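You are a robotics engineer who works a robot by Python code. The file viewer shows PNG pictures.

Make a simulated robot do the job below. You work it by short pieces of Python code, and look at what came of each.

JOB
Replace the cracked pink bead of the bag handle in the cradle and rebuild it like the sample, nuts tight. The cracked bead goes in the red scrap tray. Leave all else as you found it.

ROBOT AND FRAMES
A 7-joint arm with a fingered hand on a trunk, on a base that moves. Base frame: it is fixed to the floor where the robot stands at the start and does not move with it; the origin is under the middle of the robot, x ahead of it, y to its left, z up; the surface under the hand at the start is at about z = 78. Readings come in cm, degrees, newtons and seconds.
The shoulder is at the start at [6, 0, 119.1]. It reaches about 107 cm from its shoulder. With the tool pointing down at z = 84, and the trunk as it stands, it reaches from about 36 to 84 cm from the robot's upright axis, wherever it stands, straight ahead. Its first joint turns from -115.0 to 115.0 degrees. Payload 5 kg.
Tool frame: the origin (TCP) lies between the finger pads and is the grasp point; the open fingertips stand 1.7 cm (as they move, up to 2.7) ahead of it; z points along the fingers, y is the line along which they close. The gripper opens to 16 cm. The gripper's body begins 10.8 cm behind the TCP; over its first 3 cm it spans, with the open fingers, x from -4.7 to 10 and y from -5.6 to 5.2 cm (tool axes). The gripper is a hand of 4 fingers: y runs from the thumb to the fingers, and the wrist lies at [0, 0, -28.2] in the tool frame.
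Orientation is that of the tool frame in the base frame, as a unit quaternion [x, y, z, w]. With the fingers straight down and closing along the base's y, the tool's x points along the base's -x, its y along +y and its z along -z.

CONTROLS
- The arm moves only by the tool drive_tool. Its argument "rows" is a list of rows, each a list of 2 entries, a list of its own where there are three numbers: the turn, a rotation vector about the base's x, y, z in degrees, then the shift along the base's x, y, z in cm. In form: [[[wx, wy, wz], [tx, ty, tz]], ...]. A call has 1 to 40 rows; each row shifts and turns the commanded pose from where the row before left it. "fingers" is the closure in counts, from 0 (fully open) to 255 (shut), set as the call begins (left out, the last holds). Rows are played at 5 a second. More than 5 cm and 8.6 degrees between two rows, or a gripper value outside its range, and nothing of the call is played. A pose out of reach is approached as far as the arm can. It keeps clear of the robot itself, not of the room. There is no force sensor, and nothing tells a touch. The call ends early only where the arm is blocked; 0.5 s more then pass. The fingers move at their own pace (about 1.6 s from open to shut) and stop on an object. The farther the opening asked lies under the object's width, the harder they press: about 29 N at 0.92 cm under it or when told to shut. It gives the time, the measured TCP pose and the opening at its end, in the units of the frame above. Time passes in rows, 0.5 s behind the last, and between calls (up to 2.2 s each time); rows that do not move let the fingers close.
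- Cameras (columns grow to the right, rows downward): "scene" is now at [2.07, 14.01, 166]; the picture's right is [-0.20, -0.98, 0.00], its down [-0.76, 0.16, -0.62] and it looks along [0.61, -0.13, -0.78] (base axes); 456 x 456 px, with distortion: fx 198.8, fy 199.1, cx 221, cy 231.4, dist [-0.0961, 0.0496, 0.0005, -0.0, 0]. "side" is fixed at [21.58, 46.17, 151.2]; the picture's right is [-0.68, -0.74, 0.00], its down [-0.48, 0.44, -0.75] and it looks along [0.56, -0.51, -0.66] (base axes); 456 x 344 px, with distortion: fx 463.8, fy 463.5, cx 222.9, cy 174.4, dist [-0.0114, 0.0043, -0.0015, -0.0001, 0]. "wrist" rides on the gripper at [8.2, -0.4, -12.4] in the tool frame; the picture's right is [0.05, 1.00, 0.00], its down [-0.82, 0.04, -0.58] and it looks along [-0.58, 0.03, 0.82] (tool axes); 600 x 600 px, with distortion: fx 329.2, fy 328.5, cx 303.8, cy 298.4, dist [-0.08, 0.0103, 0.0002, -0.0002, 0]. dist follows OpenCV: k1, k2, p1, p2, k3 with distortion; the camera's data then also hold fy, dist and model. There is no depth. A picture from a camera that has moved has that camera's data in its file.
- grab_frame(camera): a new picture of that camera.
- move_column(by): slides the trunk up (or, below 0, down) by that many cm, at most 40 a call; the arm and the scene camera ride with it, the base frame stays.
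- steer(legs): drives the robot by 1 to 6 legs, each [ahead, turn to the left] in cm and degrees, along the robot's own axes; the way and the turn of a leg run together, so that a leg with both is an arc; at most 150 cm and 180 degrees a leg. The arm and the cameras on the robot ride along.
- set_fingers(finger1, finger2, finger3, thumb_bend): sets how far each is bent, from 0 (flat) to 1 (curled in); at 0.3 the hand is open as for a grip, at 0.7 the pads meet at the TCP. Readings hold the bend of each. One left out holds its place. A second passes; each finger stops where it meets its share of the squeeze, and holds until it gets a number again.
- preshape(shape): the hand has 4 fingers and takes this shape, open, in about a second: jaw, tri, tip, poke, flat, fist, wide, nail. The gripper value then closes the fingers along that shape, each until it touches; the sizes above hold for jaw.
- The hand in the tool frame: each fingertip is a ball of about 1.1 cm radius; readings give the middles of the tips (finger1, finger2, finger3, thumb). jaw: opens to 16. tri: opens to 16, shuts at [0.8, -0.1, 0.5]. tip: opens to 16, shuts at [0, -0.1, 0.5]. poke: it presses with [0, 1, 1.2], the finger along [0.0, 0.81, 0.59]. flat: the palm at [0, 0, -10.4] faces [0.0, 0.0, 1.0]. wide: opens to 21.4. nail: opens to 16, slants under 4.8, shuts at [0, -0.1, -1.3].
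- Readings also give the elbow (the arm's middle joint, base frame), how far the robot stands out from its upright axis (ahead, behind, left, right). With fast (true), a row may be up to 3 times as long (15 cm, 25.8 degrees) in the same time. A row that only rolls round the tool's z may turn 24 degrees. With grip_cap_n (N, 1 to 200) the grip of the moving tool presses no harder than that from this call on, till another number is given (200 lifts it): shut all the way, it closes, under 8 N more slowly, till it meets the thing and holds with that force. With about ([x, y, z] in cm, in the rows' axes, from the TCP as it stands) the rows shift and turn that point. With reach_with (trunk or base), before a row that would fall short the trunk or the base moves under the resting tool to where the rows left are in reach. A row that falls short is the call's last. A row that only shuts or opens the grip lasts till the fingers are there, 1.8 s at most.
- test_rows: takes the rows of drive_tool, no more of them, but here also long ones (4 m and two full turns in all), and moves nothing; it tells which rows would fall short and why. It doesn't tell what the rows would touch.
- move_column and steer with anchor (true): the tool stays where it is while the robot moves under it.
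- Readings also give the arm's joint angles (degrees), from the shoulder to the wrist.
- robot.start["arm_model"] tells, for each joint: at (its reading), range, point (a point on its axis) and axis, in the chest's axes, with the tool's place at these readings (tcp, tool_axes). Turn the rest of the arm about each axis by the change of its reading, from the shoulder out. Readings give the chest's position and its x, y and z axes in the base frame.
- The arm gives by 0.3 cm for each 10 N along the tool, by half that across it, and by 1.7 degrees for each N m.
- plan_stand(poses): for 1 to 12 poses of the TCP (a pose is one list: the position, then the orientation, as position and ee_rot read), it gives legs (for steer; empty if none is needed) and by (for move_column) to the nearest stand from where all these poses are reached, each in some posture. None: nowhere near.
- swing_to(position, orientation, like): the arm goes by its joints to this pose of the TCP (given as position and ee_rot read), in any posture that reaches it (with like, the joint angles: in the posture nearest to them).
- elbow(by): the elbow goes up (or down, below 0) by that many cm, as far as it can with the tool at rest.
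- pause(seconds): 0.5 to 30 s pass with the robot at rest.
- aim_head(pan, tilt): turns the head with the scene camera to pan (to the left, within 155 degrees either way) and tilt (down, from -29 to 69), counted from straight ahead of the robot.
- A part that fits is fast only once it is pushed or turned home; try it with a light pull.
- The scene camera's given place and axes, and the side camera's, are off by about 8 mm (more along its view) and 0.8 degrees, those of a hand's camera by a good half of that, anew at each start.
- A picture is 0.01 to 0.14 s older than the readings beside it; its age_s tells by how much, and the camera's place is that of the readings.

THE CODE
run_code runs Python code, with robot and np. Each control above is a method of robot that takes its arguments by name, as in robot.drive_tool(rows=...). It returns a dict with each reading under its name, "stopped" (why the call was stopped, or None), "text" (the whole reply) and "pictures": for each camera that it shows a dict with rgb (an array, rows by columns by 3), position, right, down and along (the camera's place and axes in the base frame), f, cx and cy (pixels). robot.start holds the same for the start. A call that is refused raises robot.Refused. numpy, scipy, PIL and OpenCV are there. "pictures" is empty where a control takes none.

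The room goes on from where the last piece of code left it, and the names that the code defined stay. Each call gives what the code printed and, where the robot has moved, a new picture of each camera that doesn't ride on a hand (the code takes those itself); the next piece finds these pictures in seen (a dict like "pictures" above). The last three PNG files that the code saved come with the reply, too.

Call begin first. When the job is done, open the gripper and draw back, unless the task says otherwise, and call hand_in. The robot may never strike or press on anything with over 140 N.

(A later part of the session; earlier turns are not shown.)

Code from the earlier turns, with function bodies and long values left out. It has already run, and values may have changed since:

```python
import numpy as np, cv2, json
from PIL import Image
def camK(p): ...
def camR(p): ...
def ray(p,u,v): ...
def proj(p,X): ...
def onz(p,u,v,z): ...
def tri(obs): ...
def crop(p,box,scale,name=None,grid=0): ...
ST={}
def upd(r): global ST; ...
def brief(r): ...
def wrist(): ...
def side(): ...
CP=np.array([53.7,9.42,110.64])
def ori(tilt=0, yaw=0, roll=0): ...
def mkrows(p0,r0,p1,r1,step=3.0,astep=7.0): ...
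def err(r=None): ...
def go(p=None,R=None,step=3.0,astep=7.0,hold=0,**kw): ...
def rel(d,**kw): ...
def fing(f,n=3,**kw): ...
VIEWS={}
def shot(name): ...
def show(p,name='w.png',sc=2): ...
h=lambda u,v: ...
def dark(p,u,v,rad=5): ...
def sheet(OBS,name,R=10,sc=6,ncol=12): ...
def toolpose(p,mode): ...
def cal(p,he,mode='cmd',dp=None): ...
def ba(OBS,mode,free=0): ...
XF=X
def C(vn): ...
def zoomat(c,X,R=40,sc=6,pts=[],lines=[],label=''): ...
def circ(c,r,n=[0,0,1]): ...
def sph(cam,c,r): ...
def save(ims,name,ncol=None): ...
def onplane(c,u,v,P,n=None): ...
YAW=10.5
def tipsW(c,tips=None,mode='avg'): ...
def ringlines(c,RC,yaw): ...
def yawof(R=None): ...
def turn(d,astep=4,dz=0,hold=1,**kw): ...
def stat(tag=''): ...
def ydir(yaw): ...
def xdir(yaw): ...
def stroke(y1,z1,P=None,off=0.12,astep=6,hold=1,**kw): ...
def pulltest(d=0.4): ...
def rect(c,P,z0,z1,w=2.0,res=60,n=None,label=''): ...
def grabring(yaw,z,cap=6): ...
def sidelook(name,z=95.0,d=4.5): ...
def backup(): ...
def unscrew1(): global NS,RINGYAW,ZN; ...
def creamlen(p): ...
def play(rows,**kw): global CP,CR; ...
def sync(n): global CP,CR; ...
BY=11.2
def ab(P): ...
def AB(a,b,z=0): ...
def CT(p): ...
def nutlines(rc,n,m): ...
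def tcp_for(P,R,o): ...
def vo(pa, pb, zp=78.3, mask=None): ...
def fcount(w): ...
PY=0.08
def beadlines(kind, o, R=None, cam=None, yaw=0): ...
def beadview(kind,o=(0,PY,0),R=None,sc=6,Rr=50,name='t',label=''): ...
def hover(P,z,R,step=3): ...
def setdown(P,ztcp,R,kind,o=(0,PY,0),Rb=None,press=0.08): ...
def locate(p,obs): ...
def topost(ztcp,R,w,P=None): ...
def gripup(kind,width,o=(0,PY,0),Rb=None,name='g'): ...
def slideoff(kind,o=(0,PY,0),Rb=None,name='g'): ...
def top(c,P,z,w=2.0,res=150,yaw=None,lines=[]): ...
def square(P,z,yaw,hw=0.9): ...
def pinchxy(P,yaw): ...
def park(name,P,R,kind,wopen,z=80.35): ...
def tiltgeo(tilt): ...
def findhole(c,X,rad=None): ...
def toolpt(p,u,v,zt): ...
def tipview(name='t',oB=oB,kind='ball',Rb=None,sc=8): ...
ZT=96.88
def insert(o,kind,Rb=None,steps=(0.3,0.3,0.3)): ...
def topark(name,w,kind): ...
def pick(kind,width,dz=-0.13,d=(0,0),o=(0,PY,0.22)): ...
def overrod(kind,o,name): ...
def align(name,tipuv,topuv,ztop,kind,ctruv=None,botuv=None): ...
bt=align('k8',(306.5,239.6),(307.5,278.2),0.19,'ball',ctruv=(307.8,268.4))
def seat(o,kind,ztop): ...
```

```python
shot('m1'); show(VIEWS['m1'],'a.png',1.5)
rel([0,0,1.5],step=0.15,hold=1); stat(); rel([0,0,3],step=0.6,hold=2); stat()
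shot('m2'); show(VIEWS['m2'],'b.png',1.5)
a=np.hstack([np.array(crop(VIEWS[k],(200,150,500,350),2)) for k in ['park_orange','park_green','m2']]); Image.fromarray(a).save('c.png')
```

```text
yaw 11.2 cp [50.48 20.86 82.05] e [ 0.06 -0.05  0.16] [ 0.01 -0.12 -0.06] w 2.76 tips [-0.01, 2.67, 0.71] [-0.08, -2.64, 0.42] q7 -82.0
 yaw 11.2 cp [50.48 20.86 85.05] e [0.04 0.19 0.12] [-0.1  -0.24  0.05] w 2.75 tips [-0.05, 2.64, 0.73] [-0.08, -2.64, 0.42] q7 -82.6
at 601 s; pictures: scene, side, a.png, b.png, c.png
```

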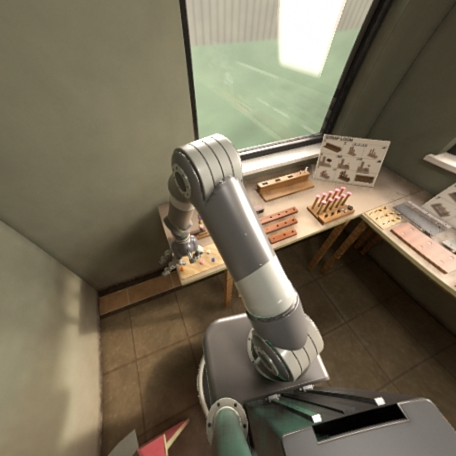

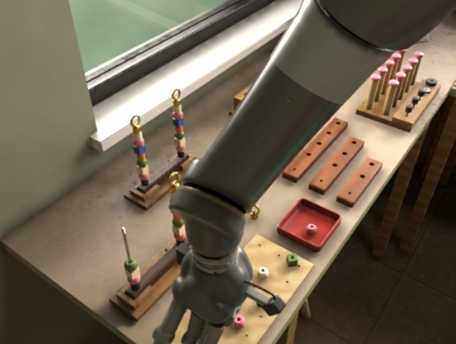

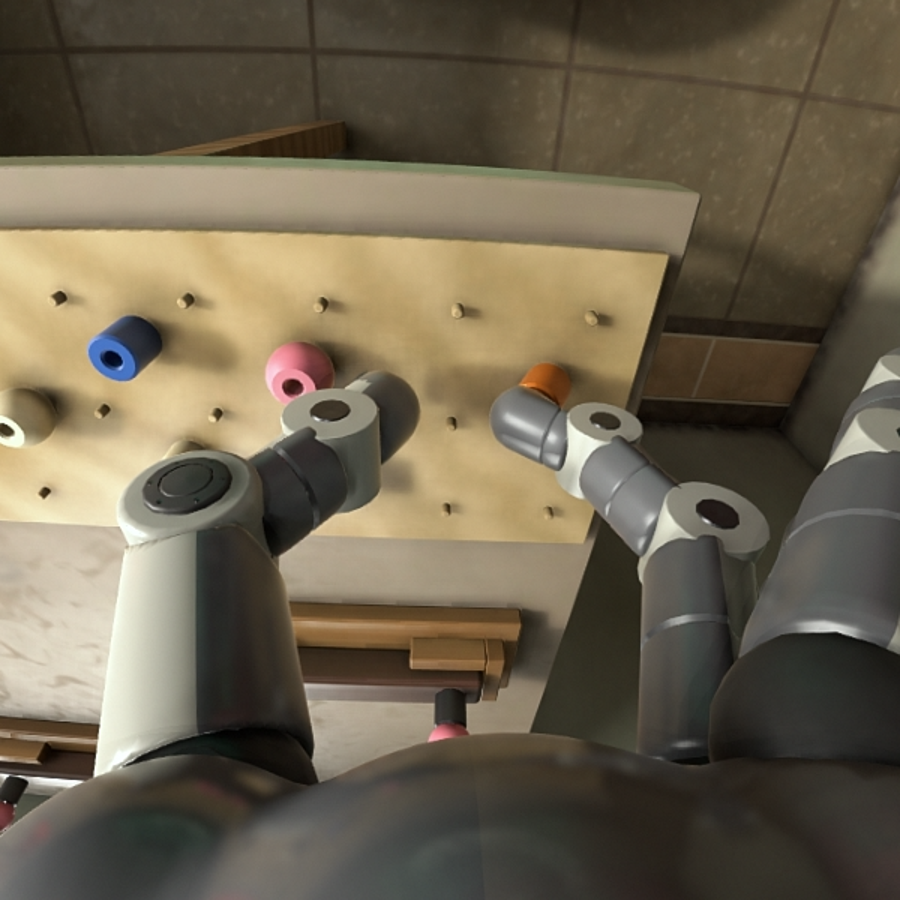

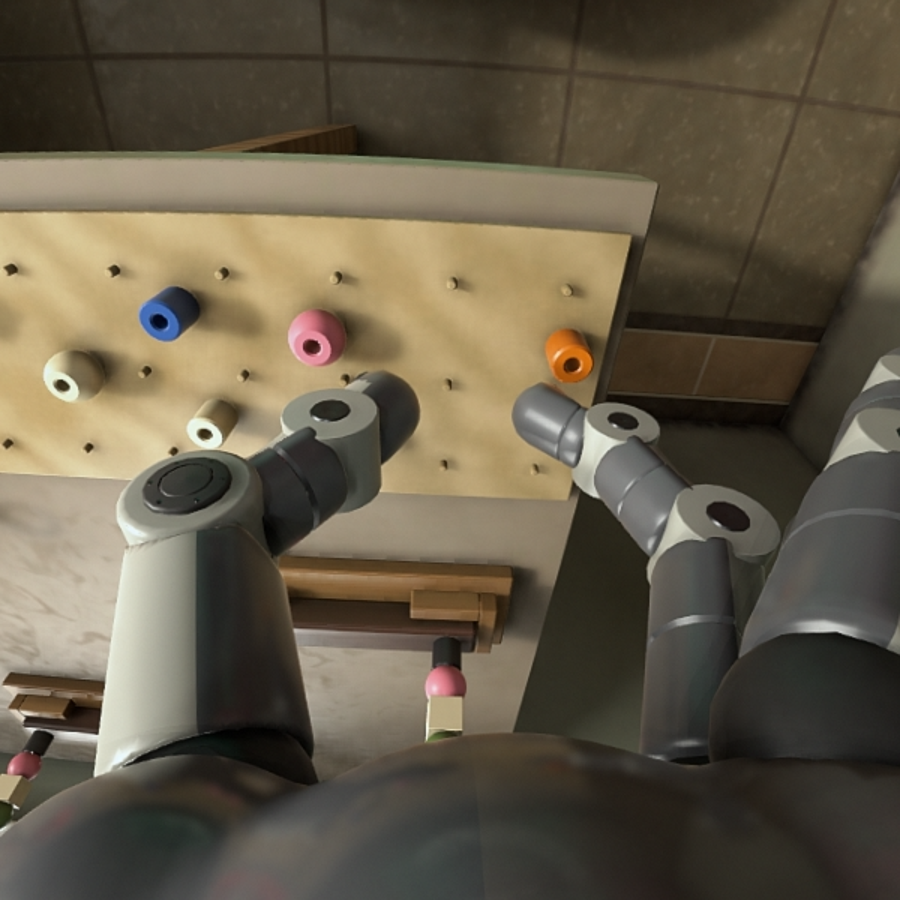

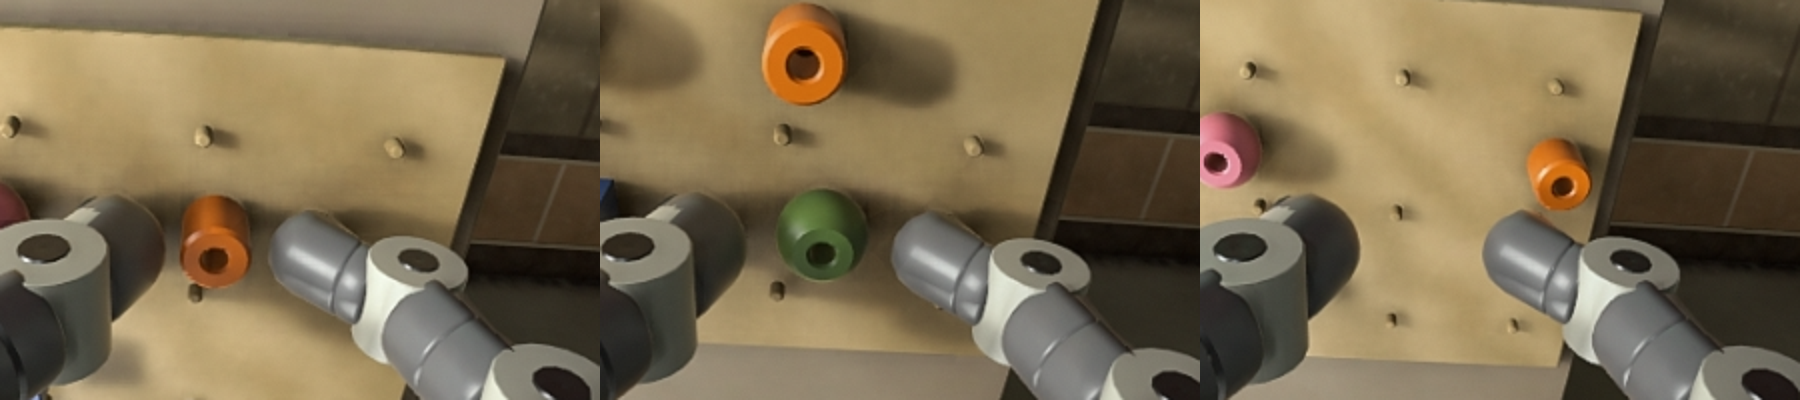

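```python
def orange(c):
    im=c['rgb'].astype(int); m=((im[...,0]>150)&(im[...,1]<0.62*im[...,0])&(im[...,1]>0.35*im[...,0])&(im[...,2]<0.3*im[...,0])).astype(np.uint8)
    n,lab,st,ce=cv2.connectedComponentsWithStats(m); out=[]
    for i in range(1,n):
        if st[i,4]>40:
            X=ab(onz(c,*ce[i],79.5))
            if 0<X[0]<10 and 15<X[1]<35: out.append((X[:2],st[i,4],ce[i]))
    return out
shot('m3')
for k in ['park_orange','g3','park_green','g2','park_cream_cube','g1','k3','k5','k6','k7','k8','m1','m2','m3']: print(k,orange(C(k)))
c=C('m3')
for nm,X in [('pink',AB(4.45,19.3,80.28)),('cream',AB(8.95,14.0,80.28)),('bluespare',XF['blue']),('white',XF['white'])]: print(nm,ab(X),ab(findhole(c,X)[0]))
```

```text
park_orange [(array([ 4.46, 25.32]), np.int32(429), array([309.21, 268.84])), (array([ 5.66, 25.05]), np.int32(44), array([302.5 , 288.86]))]
g3 []
park_green [(array([ 4.66, 25.18]), np.int32(1064), array([301.12, 178.78]))]
g2 []
park_cream_cube [(array([ 5.18, 27.7 ]), np.int32(116), array([476.63,   6.14])), (array([ 5.31, 28.75]), np.int32(2248), array([520.29,  19.8 ]))]
g1 []
k3 []
k5 []
k6 [(array([ 5.68, 28.75]), np.int32(365), array([492.94,   4.03]))]
k7 []
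k8 []
m1 [(array([ 3.72, 27.49]), np.int32(154), array([357.19, 250.36]))]
m2 [(array([ 4.74, 29.66]), np.int32(574), array([378.35, 237.32]))]
m3 [(array([ 4.74, 29.67]), np.int32(583), array([378.52, 237.28]))]
pink [ 4.45 19.3  80.28] [ 4.49 19.43 80.28]
cream [ 8.95 14.   80.28] [ 8.89 14.1  80.28]
bluespare [ 3.64 13.55 80.28] [ 3.64 13.54 80.28]
white [ 6.65  8.29 80.27] [ 6.66  8.26 80.27]
at 601 s; pictures: none, as the robot has not moved
```

```python
c=C('m3'); Xo,uv=findhole(c,onz(c,381,243,80.28),6); print(Xo,uv,ab(Xo))
def hoverpick(X,w,kind,yaw=BY,high=False):
    Pp=pinchxy(X,yaw); R=ori(0,yaw)
    if high: go([*Pp,101.5],R,astep=6,fingers=fcount(w)); go([*Pp,86],step=3)
    else: go([*Pp,max(CP[2],85)],R,fingers=fcount(w))
    go([*Pp,83.3],step=1,hold=2); shot('hv'); c=C('hv'); X2,uv=findhole(c,np.array([X[0],X[1],80.28])); print('seen',X2,'shift',X2[:2]-np.array(X)[:2])
    save([zoomat(c,X2,(70,50),6,pts=[X2])],'b.png'); return X2
Xo=hoverpick(Xo,3.0,'cyl')
```

```text
[49.91 25.28 80.28] (np.float64(380.3013589128697), np.float64(243.0815347721823)) [ 4.75 29.63 80.28]
seen [49.87 25.19 80.28] shift [-0.04 -0.08]
at 603 s; pictures: scene, side, b.png
```

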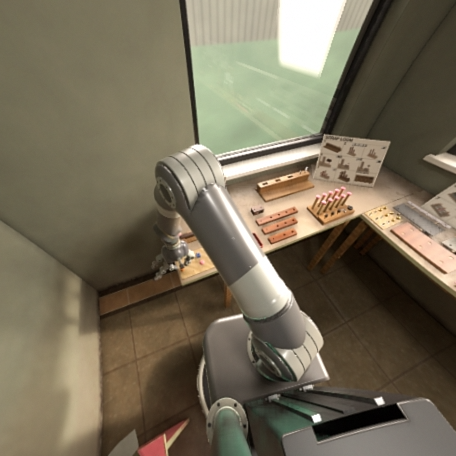

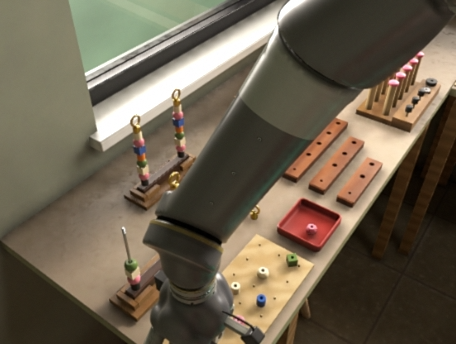

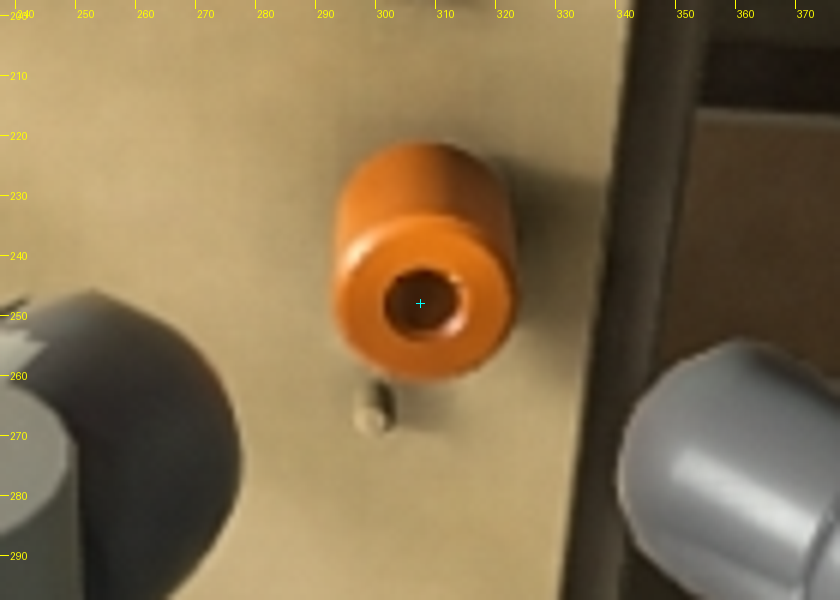

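```python
def down(X,kind,yaw=BY):
    Pp=pinchxy(X,yaw); go([*Pp,81.3],step=0.7,hold=1); assert err()[0][2]<0.35
    go([*Pp,80.58],step=0.36,hold=2); stat(); save([beadview(kind,[0,PY,0.3],sc=8)],'b.png')
down(Xo+0.05*ydir(BY),'cyl')
```

```text
yaw 11.2 cp [49.87 25.16 80.58] e [0.01 0.06 0.1 ] [-0.09 -0.24  0.05] w 2.85 tips [-0.05, 2.64, 0.73] [-0.04, -2.82, 0.37] q7 -77.9
at 605 s; pictures: scene, side, b.png
```

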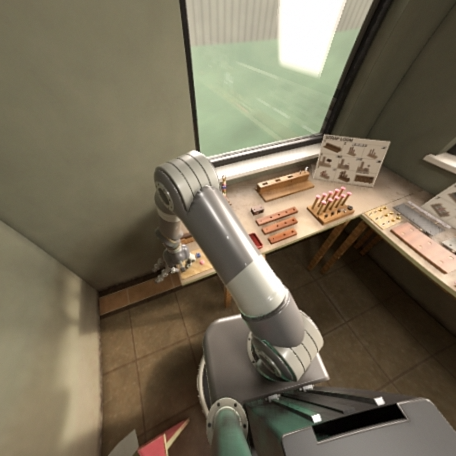

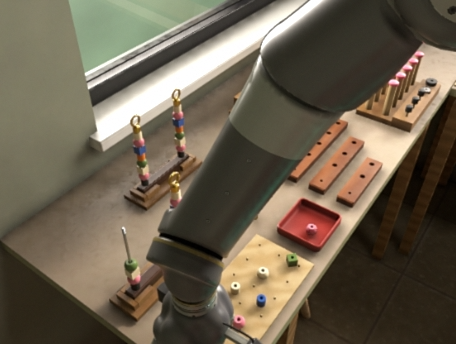

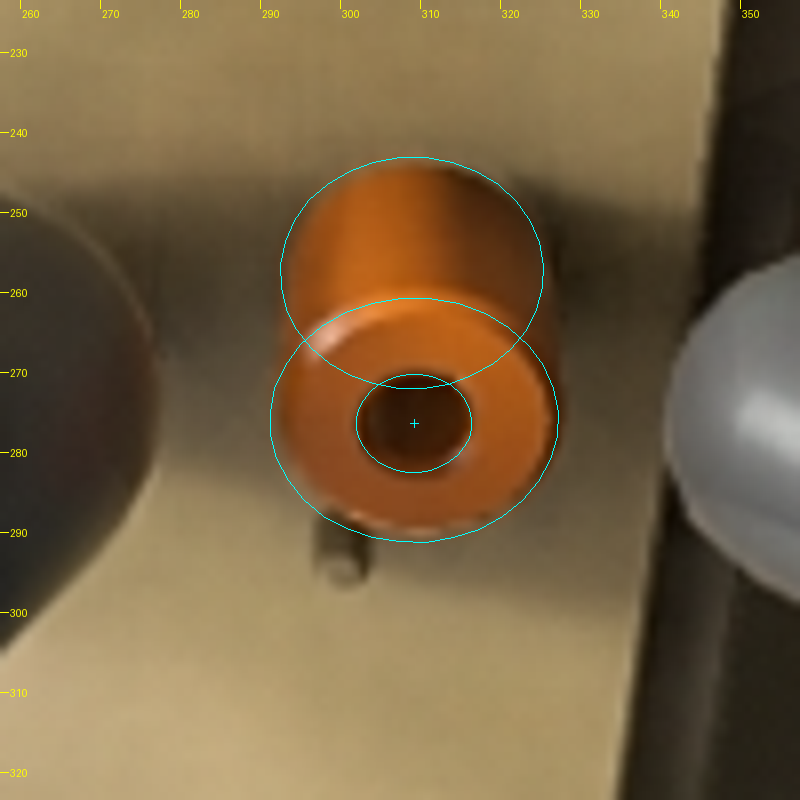

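```python
pick('cyl',1.7,dz=-0.14); print(ST['gripper_width'])
assert 1.1<ST['gripper_width']<1.9
oB=np.array([0,PY,0.22]); overrod('cyl',oB,'k9')
```

```text
yaw 11.2 cp [49.87 25.16 80.44] e [0.01 0.05 0.  ] [-0.09 -0.24  0.05] w 1.29 tips [0.03, 1.55, 0.58] [-0.01, -1.93, 0.4] q7 -77.8
1.29
 yaw 10.5 cp [ 68.26  24.6  101.1 ] e [ 0.1  -0.07  0.13] [-0.23  0.09  0.17] w 1.31 tips [-0.05, 1.44, 0.59] [-0.01, -1.93, 0.4] q7 -100.5
at 615 s; pictures: scene, side, b.png, a.png
```

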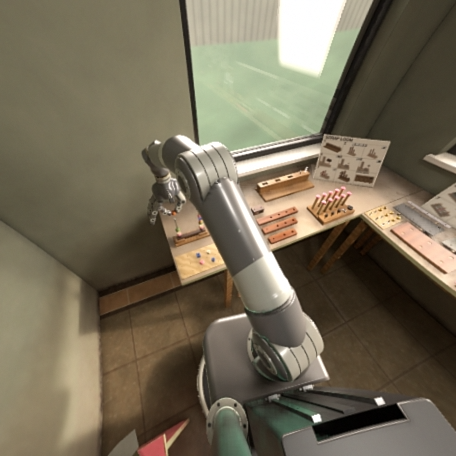

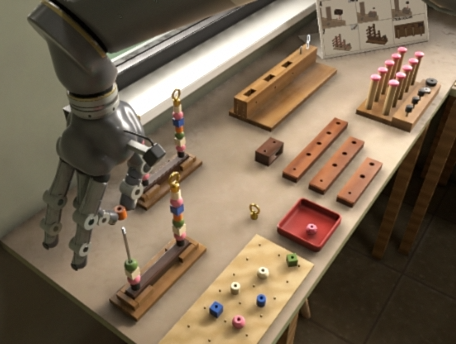

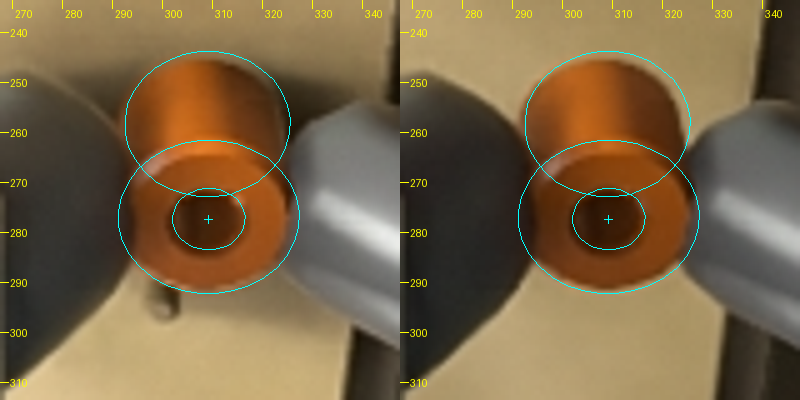

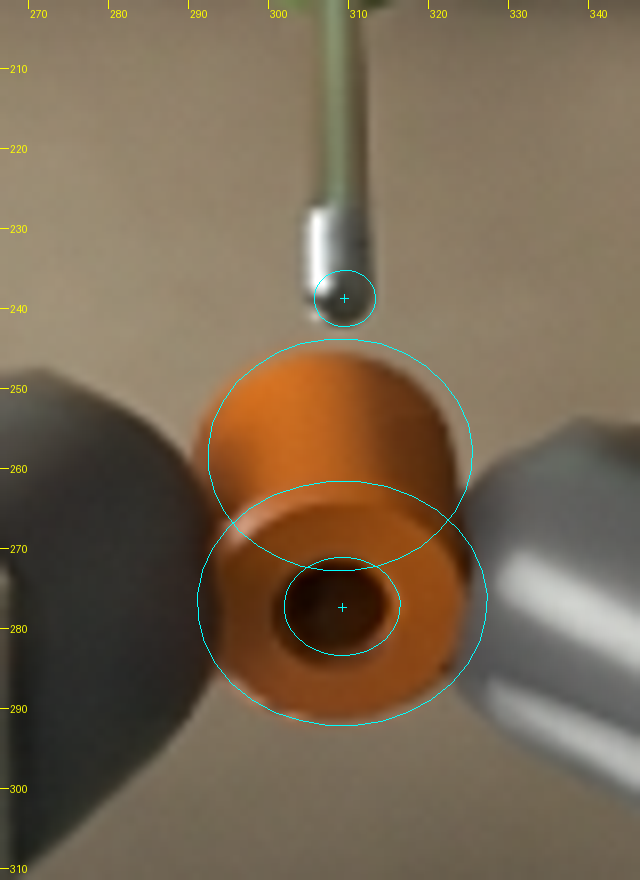

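```python
bt=align('k9',(308.9,239.3),(308.1,278.0),0.18,'cyl',botuv=(307.0,259.0))
```

```text
tip [0.01 0.09 4.28] top [-0.01  0.03  0.18] bottom [ 0.   -0.02  1.98] d [0.01 0.11 0.  ] gap 2.30400000000002
 yaw 10.5 cp [68.23 24.71 99.1 ] e [-0.06  0.01 -0.15] [-0.23  0.09  0.17] w 1.31 tips [-0.05, 1.44, 0.59] [-0.01, -1.93, 0.4] q7 -99.4
at 616 s; pictures: scene, side, a.png
```

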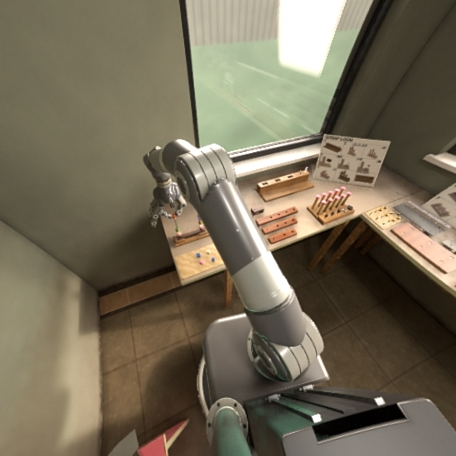

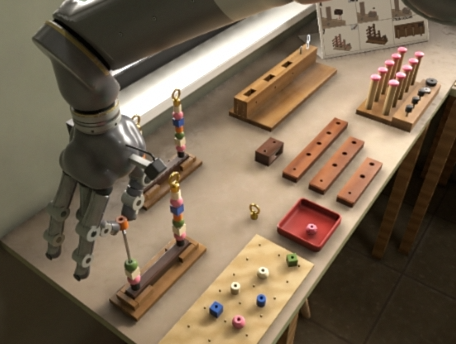

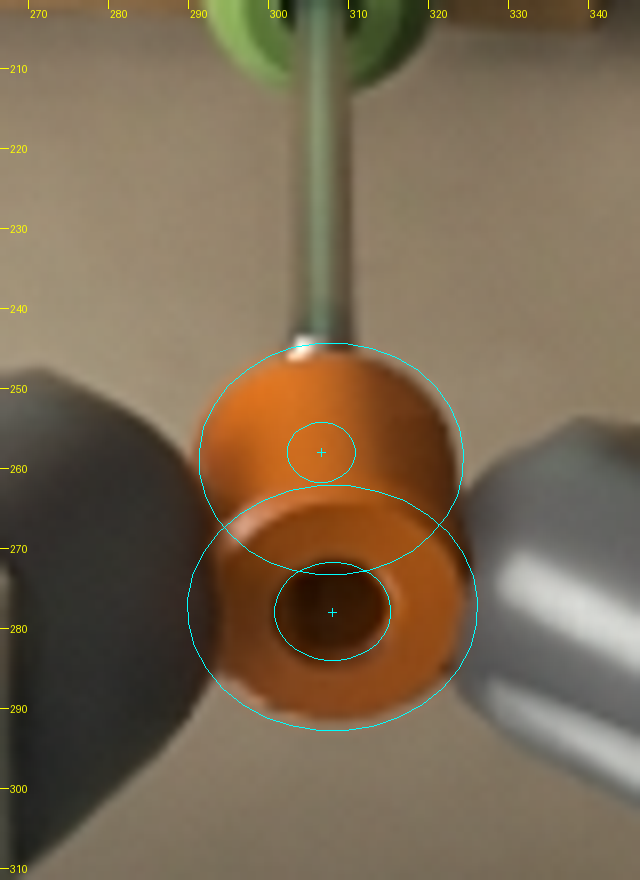

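```python
save(insert(bt,'cyl',None,(0.3,0.3,0.3,0.3)),'a.png')
```

```text
yaw 10.5 cp [68.23 24.71 98.8 ] e [-0.04  0.11 -0.08] [-0.23  0.09  0.17] w 1.31 tips [-0.05, 1.44, 0.59] [-0.01, -1.93, 0.4] q7 -99.2
 yaw 10.5 cp [68.23 24.71 98.5 ] e [ 0.04  0.09 -0.12] [-0.23  0.09  0.17] w 1.31 tips [-0.05, 1.44, 0.59] [-0.01, -1.93, 0.4] q7 -99.1
 yaw 10.5 cp [68.23 24.71 98.2 ] e [ 0.11  0.04 -0.04] [-0.23  0.09  0.17] w 1.31 tips [-0.05, 1.44, 0.59] [-0.01, -1.93, 0.4] q7 -99.0
 yaw 10.5 cp [68.23 24.71 97.9 ] e [ 0.01 -0.09  0.09] [-0.23  0.09  0.17] w 1.31 tips [-0.05, 1.44, 0.59] [-0.01, -1.93, 0.4] q7 -98.9
at 618 s; pictures: scene, side, a.png
```

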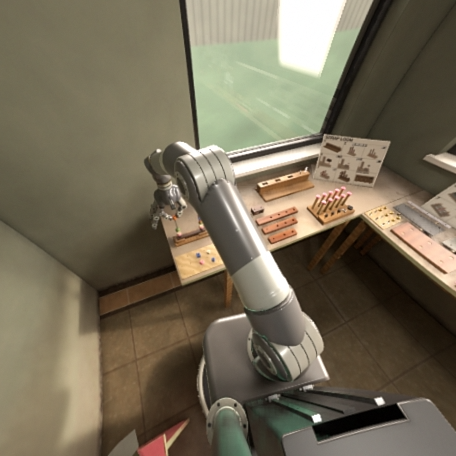

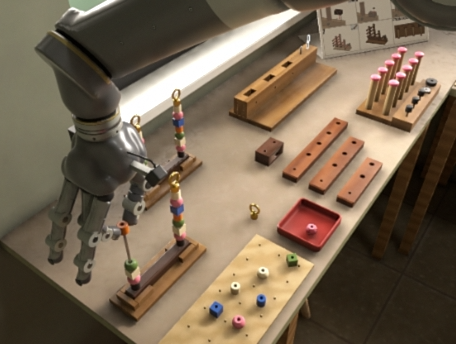

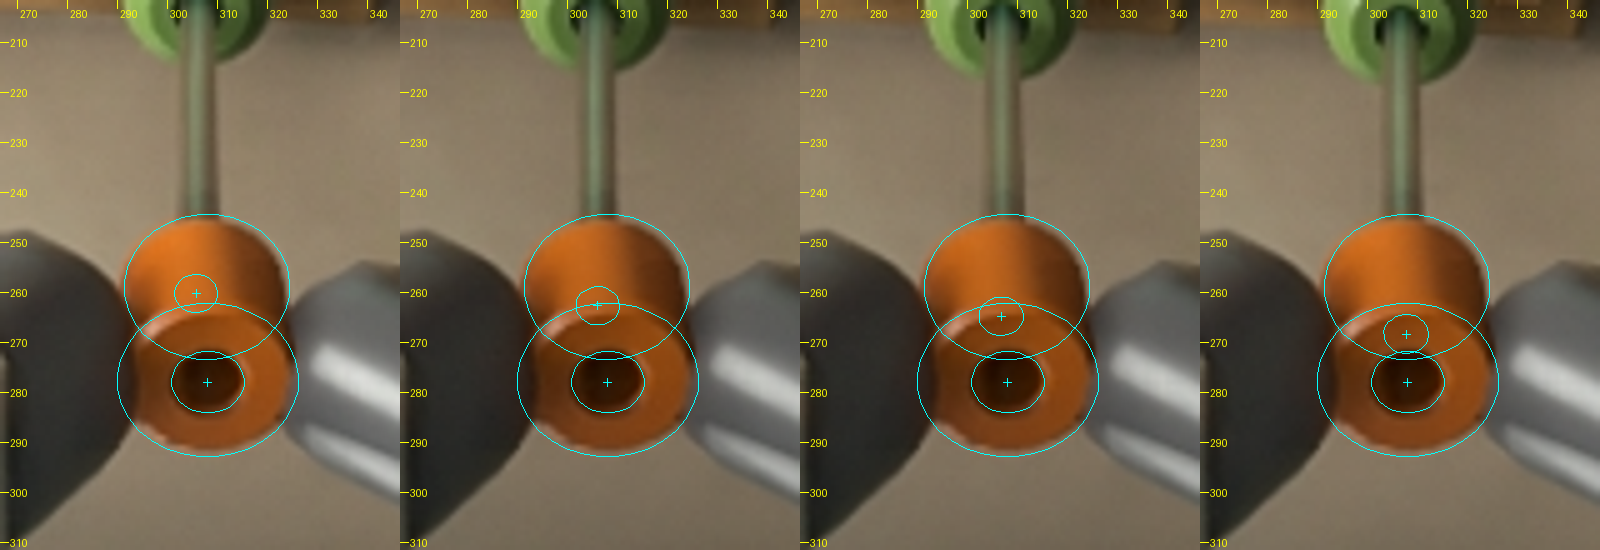

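```python
CPy=CP[1]; rel([0,-0.06,-0.1])
seat(bt,'cyl',90.32)
Xb=hoverpick(AB(8.95,19.7,80.28),3.0,'cube',high=True); show(VIEWS['hv'],'c.png',1.5)
```

```text
yaw 10.5 cp [68.23 24.69 96.3 ] e [0.02 0.04 0.01] [-0.23  0.09  0.17] w 1.31 tips [-0.05, 1.44, 0.59] [-0.01, -1.93, 0.4] q7 -98.2
 yaw 10.5 cp [68.23 24.69 90.7 ] e [0.07 0.01 0.07] [-0.23  0.09  0.17] w 1.31 tips [-0.05, 1.44, 0.59] [0.0, -2.05, 0.36] q7 -96.7
seen [56.04 16.38 80.28] shift [0.08 0.03]
at 631 s; pictures: scene, side, a.png, b.png, c.png
```

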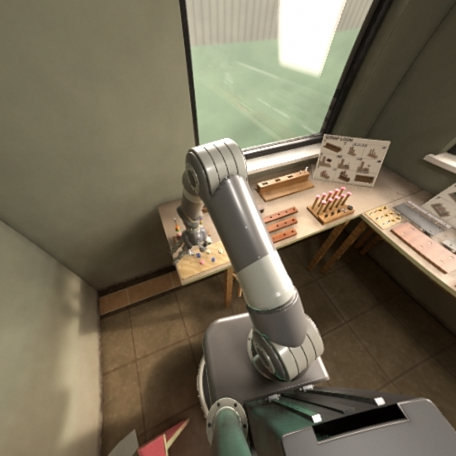

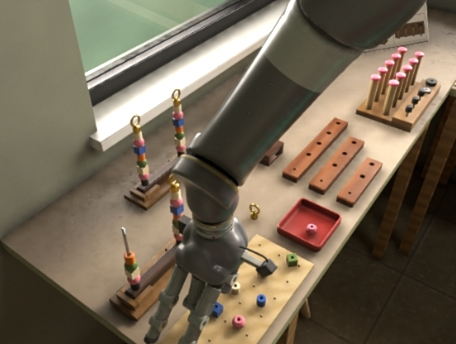

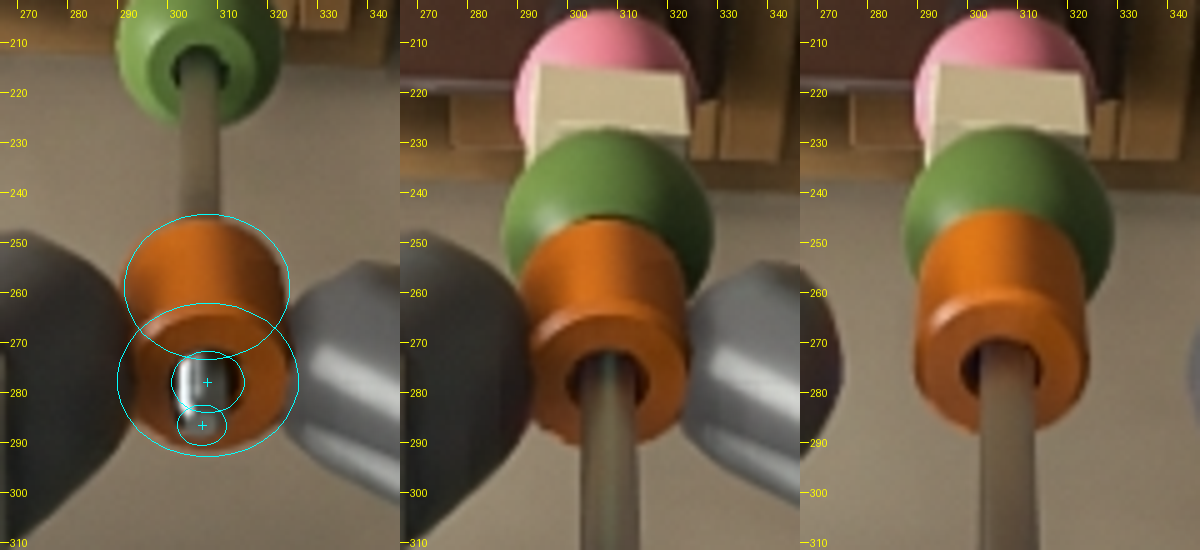

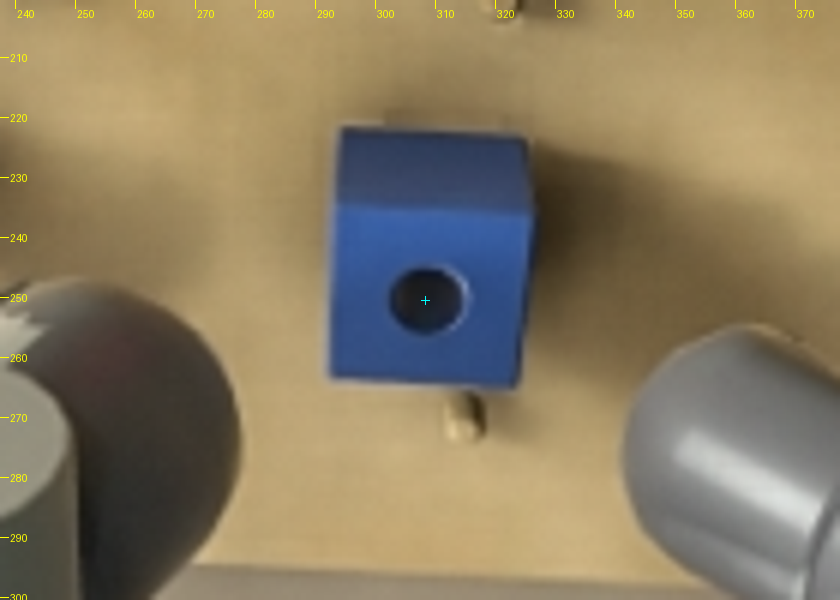

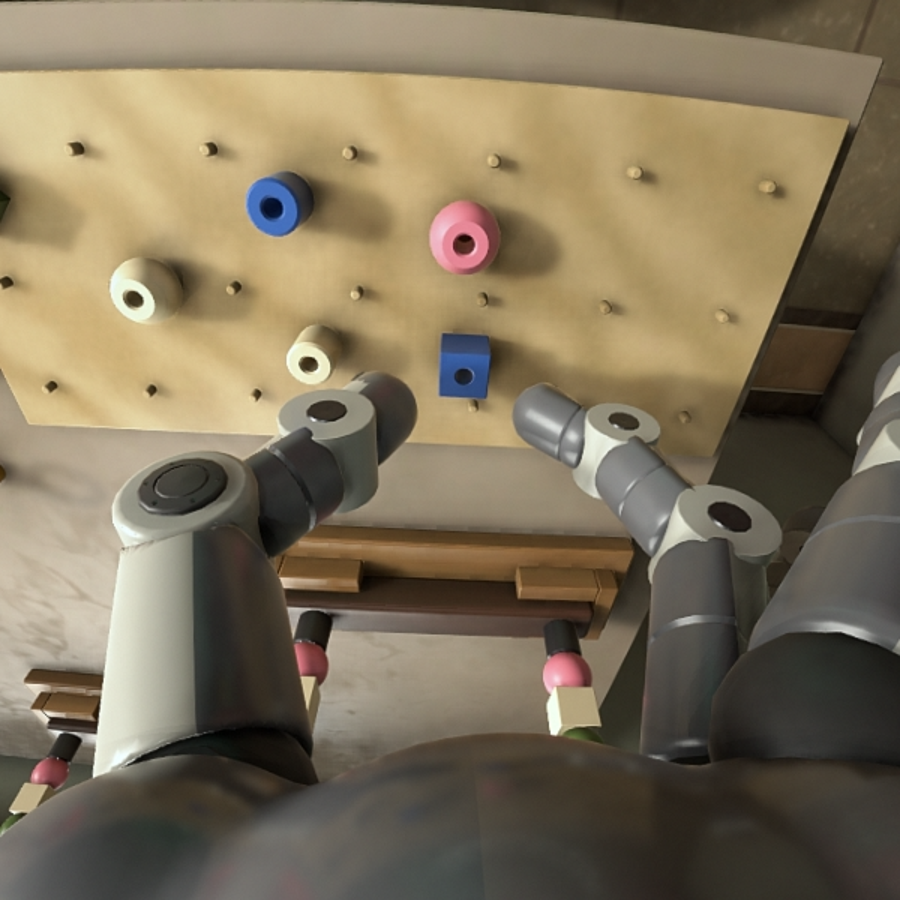

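```python
fing(fcount(2.7),n=3); down(Xb,'cube'); p=VIEWS['t']; u,v=dark(p,309.2,276.5,11); print(u,v,toolpt(p,u,v,CP[2]+err()[0][2]-80.28))
```

```text
yaw 11.2 cp [56.06 16.29 80.58] e [ 0.04 -0.11 -0.05] [-0.11 -0.01 -0.06] w 2.62 tips [0.04, 2.4, 0.57] [0.06, -2.61, 0.42] q7 -92.1
310.2632405745063 276.9821962896469 [0.01 0.13 0.25]
at 634 s; pictures: scene, side, b.png
```

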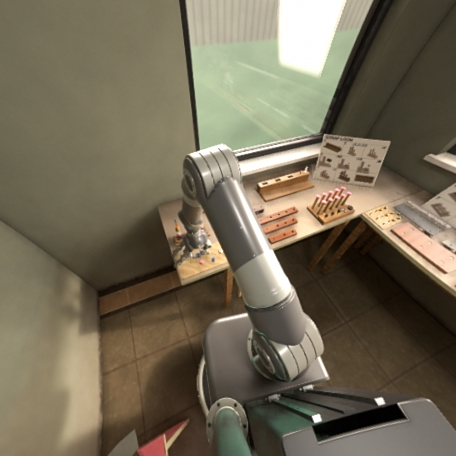

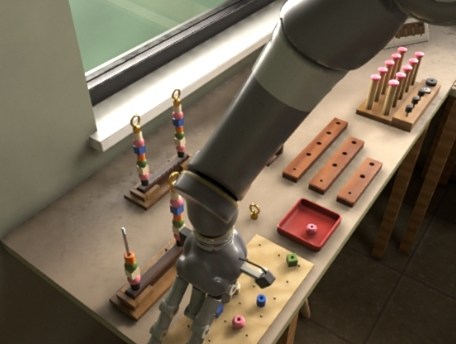

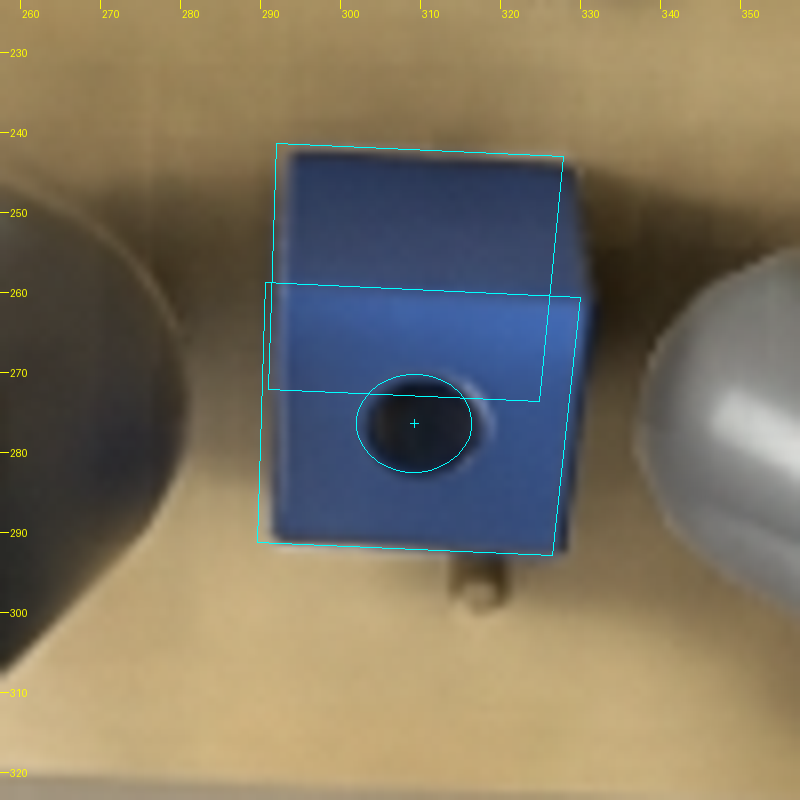

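```python
pick('cube',1.8,dz=-0.1,d=(0,0.06)); print(ST['gripper_width'])
assert 1.2<ST['gripper_width']<2.0
oB=np.array([0,PY,0.2]); overrod('cube',oB,'k10')
```

```text
yaw 11.2 cp [56.05 16.35 80.48] e [ 0.01 -0.01  0.07] [-0.21 -0.14  0.17] w 1.66 tips [-0.01, 1.83, 0.59] [-0.05, -1.93, 0.45] q7 -92.0
1.66
 yaw 10.5 cp [ 68.26  24.6  101.08] e [ 0.01 -0.02  0.05] [-0.24  0.2   0.29] w 1.66 tips [-0.01, 1.83, 0.59] [-0.05, -1.93, 0.45] q7 -100.8
at 642 s; pictures: scene, side, b.png, a.png
```

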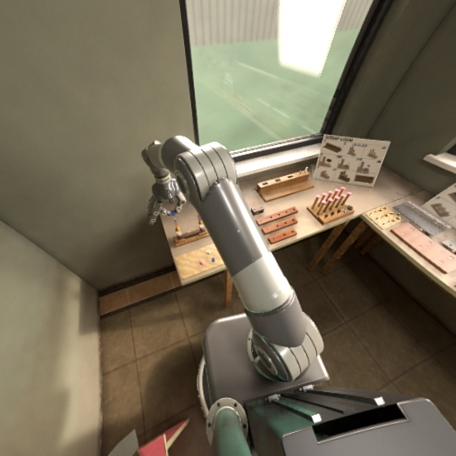

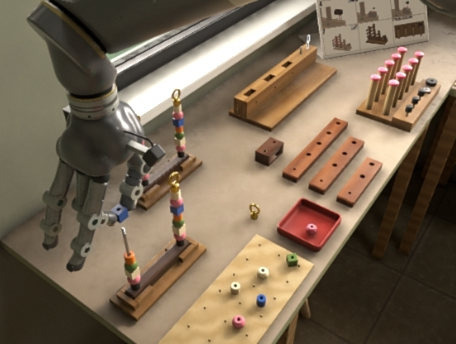

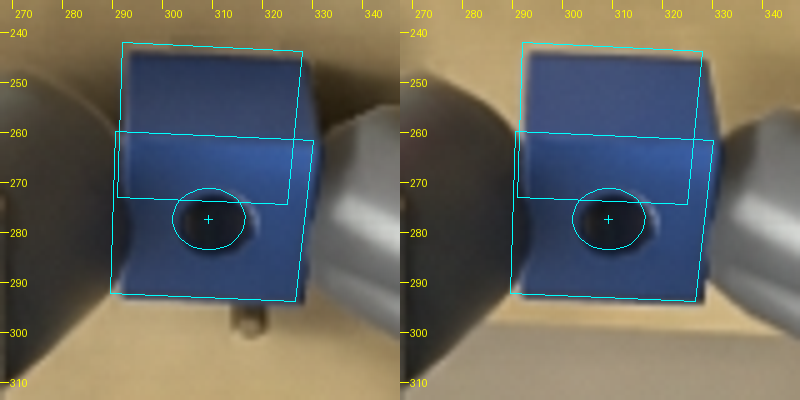

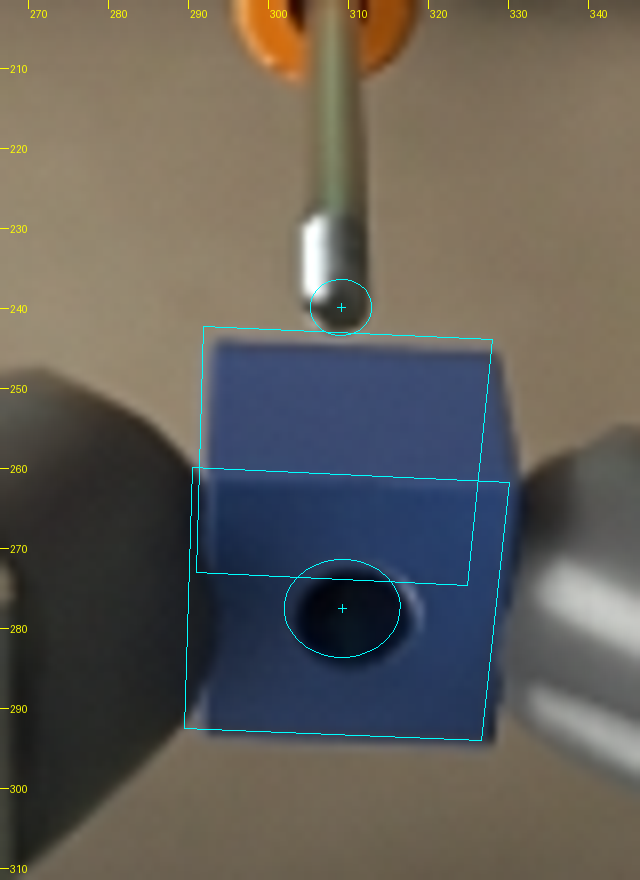

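```python
bt=align('k10',(308.3,240.2),(311.0,278.7),0.2,'cube',botuv=(310.5,259.7))
```

```text
tip [-0.02  0.06  4.22] top [-0.06  0.16  0.2 ] bottom [-0.04  0.16  2.  ] d [ 0.02 -0.1   0.  ] gap 2.224000000000018
 yaw 10.5 cp [68.25 24.49 99.16] e [0.01 0.17 0.02] [-0.01  0.11  0.4 ] w 1.66 tips [-0.01, 1.83, 0.59] [-0.05, -1.93, 0.45] q7 -99.9
at 643 s; pictures: scene, side, a.png
```

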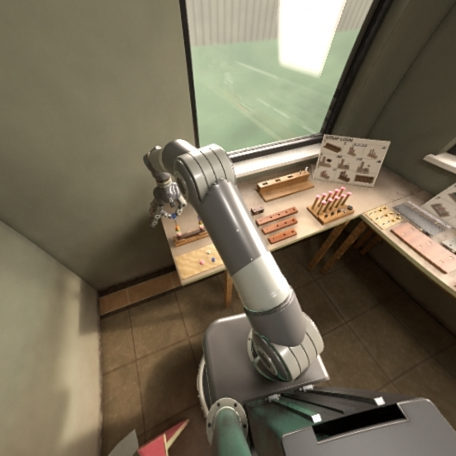

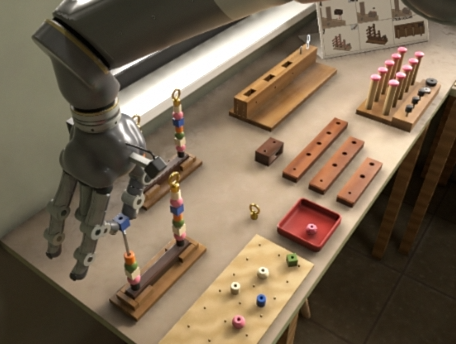

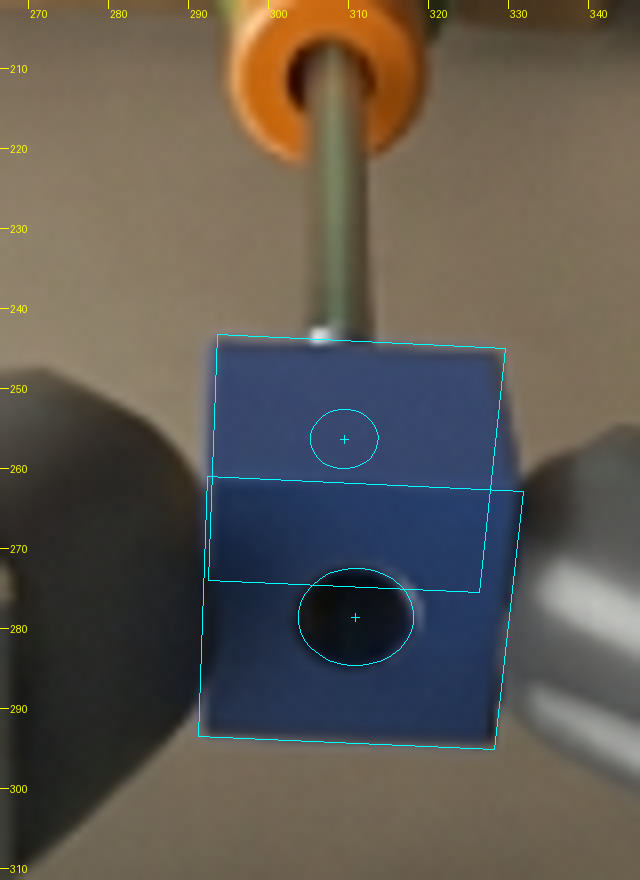

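```python
rel(-0.03*ydir(YAW)+[0,0,-0.1]); save(insert(bt,'cube',None,(0.25,0.3,0.3,0.3)),'a.png')
```

```text
yaw 10.5 cp [68.26 24.46 98.81] e [-0.04  0.03 -0.06] [-0.24  0.2   0.17] w 1.66 tips [-0.01, 1.83, 0.59] [-0.05, -1.93, 0.45] q7 -99.7
 yaw 10.5 cp [68.26 24.46 98.51] e [-0.14  0.02 -0.01] [-0.24  0.2   0.17] w 1.66 tips [-0.01, 1.83, 0.59] [-0.05, -1.93, 0.45] q7 -99.6
 yaw 10.5 cp [68.26 24.46 98.21] e [ 0.07  0.12 -0.06] [-0.35  0.08  0.17] w 1.66 tips [-0.01, 1.83, 0.59] [-0.05, -1.93, 0.45] q7 -99.4
 yaw 10.5 cp [68.26 24.46 97.91] e [-0.12 -0.08 -0.01] [-0.23  0.09  0.29] w 1.64 tips [-0.01, 1.83, 0.59] [-0.05, -1.93, 0.45] q7 -99.3
at 646 s; pictures: scene, side, a.png
```

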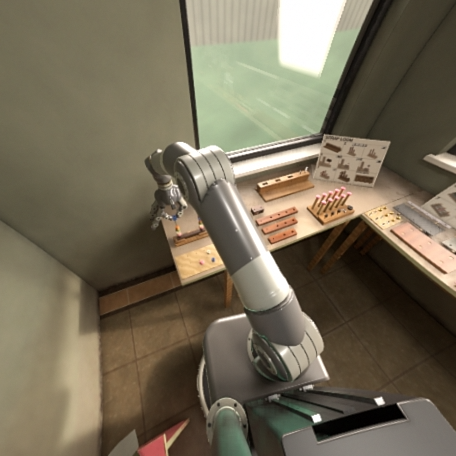

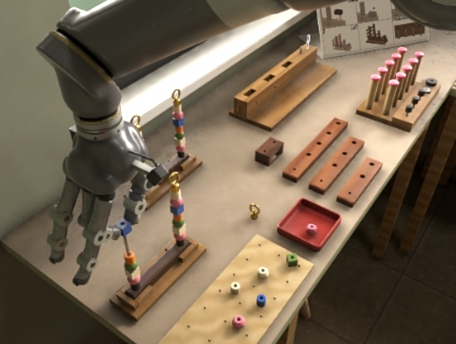

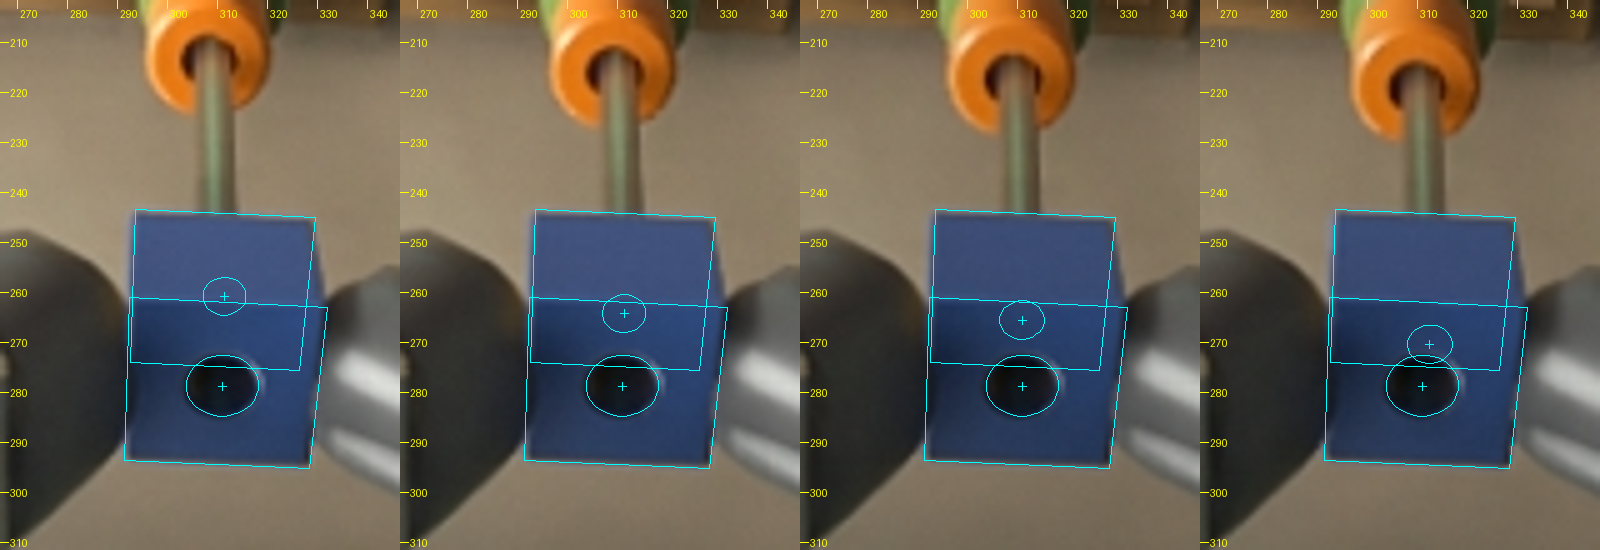

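```python
seat(bt,'cube',92.12)
Xp=hoverpick(AB(4.49,19.43,80.28),3.2,'ball',high=True); show(VIEWS['hv'],'c.png',1.5)
```

```text
yaw 10.5 cp [68.26 24.5  96.3 ] e [ 0.12  0.15 -0.05] [-0.36  0.19  0.17] w 1.64 tips [-0.01, 1.83, 0.59] [-0.05, -1.93, 0.45] q7 -98.6
 yaw 10.5 cp [68.26 24.5  92.52] e [ 0.04  0.15 -0.06] [-0.36  0.19  0.17] w 1.64 tips [-0.01, 1.83, 0.59] [-0.05, -1.93, 0.45] q7 -97.0
seen [51.57 15.29 80.28] shift [-0.08  0.07]
at 657 s; pictures: scene, side, a.png, b.png, c.png
```

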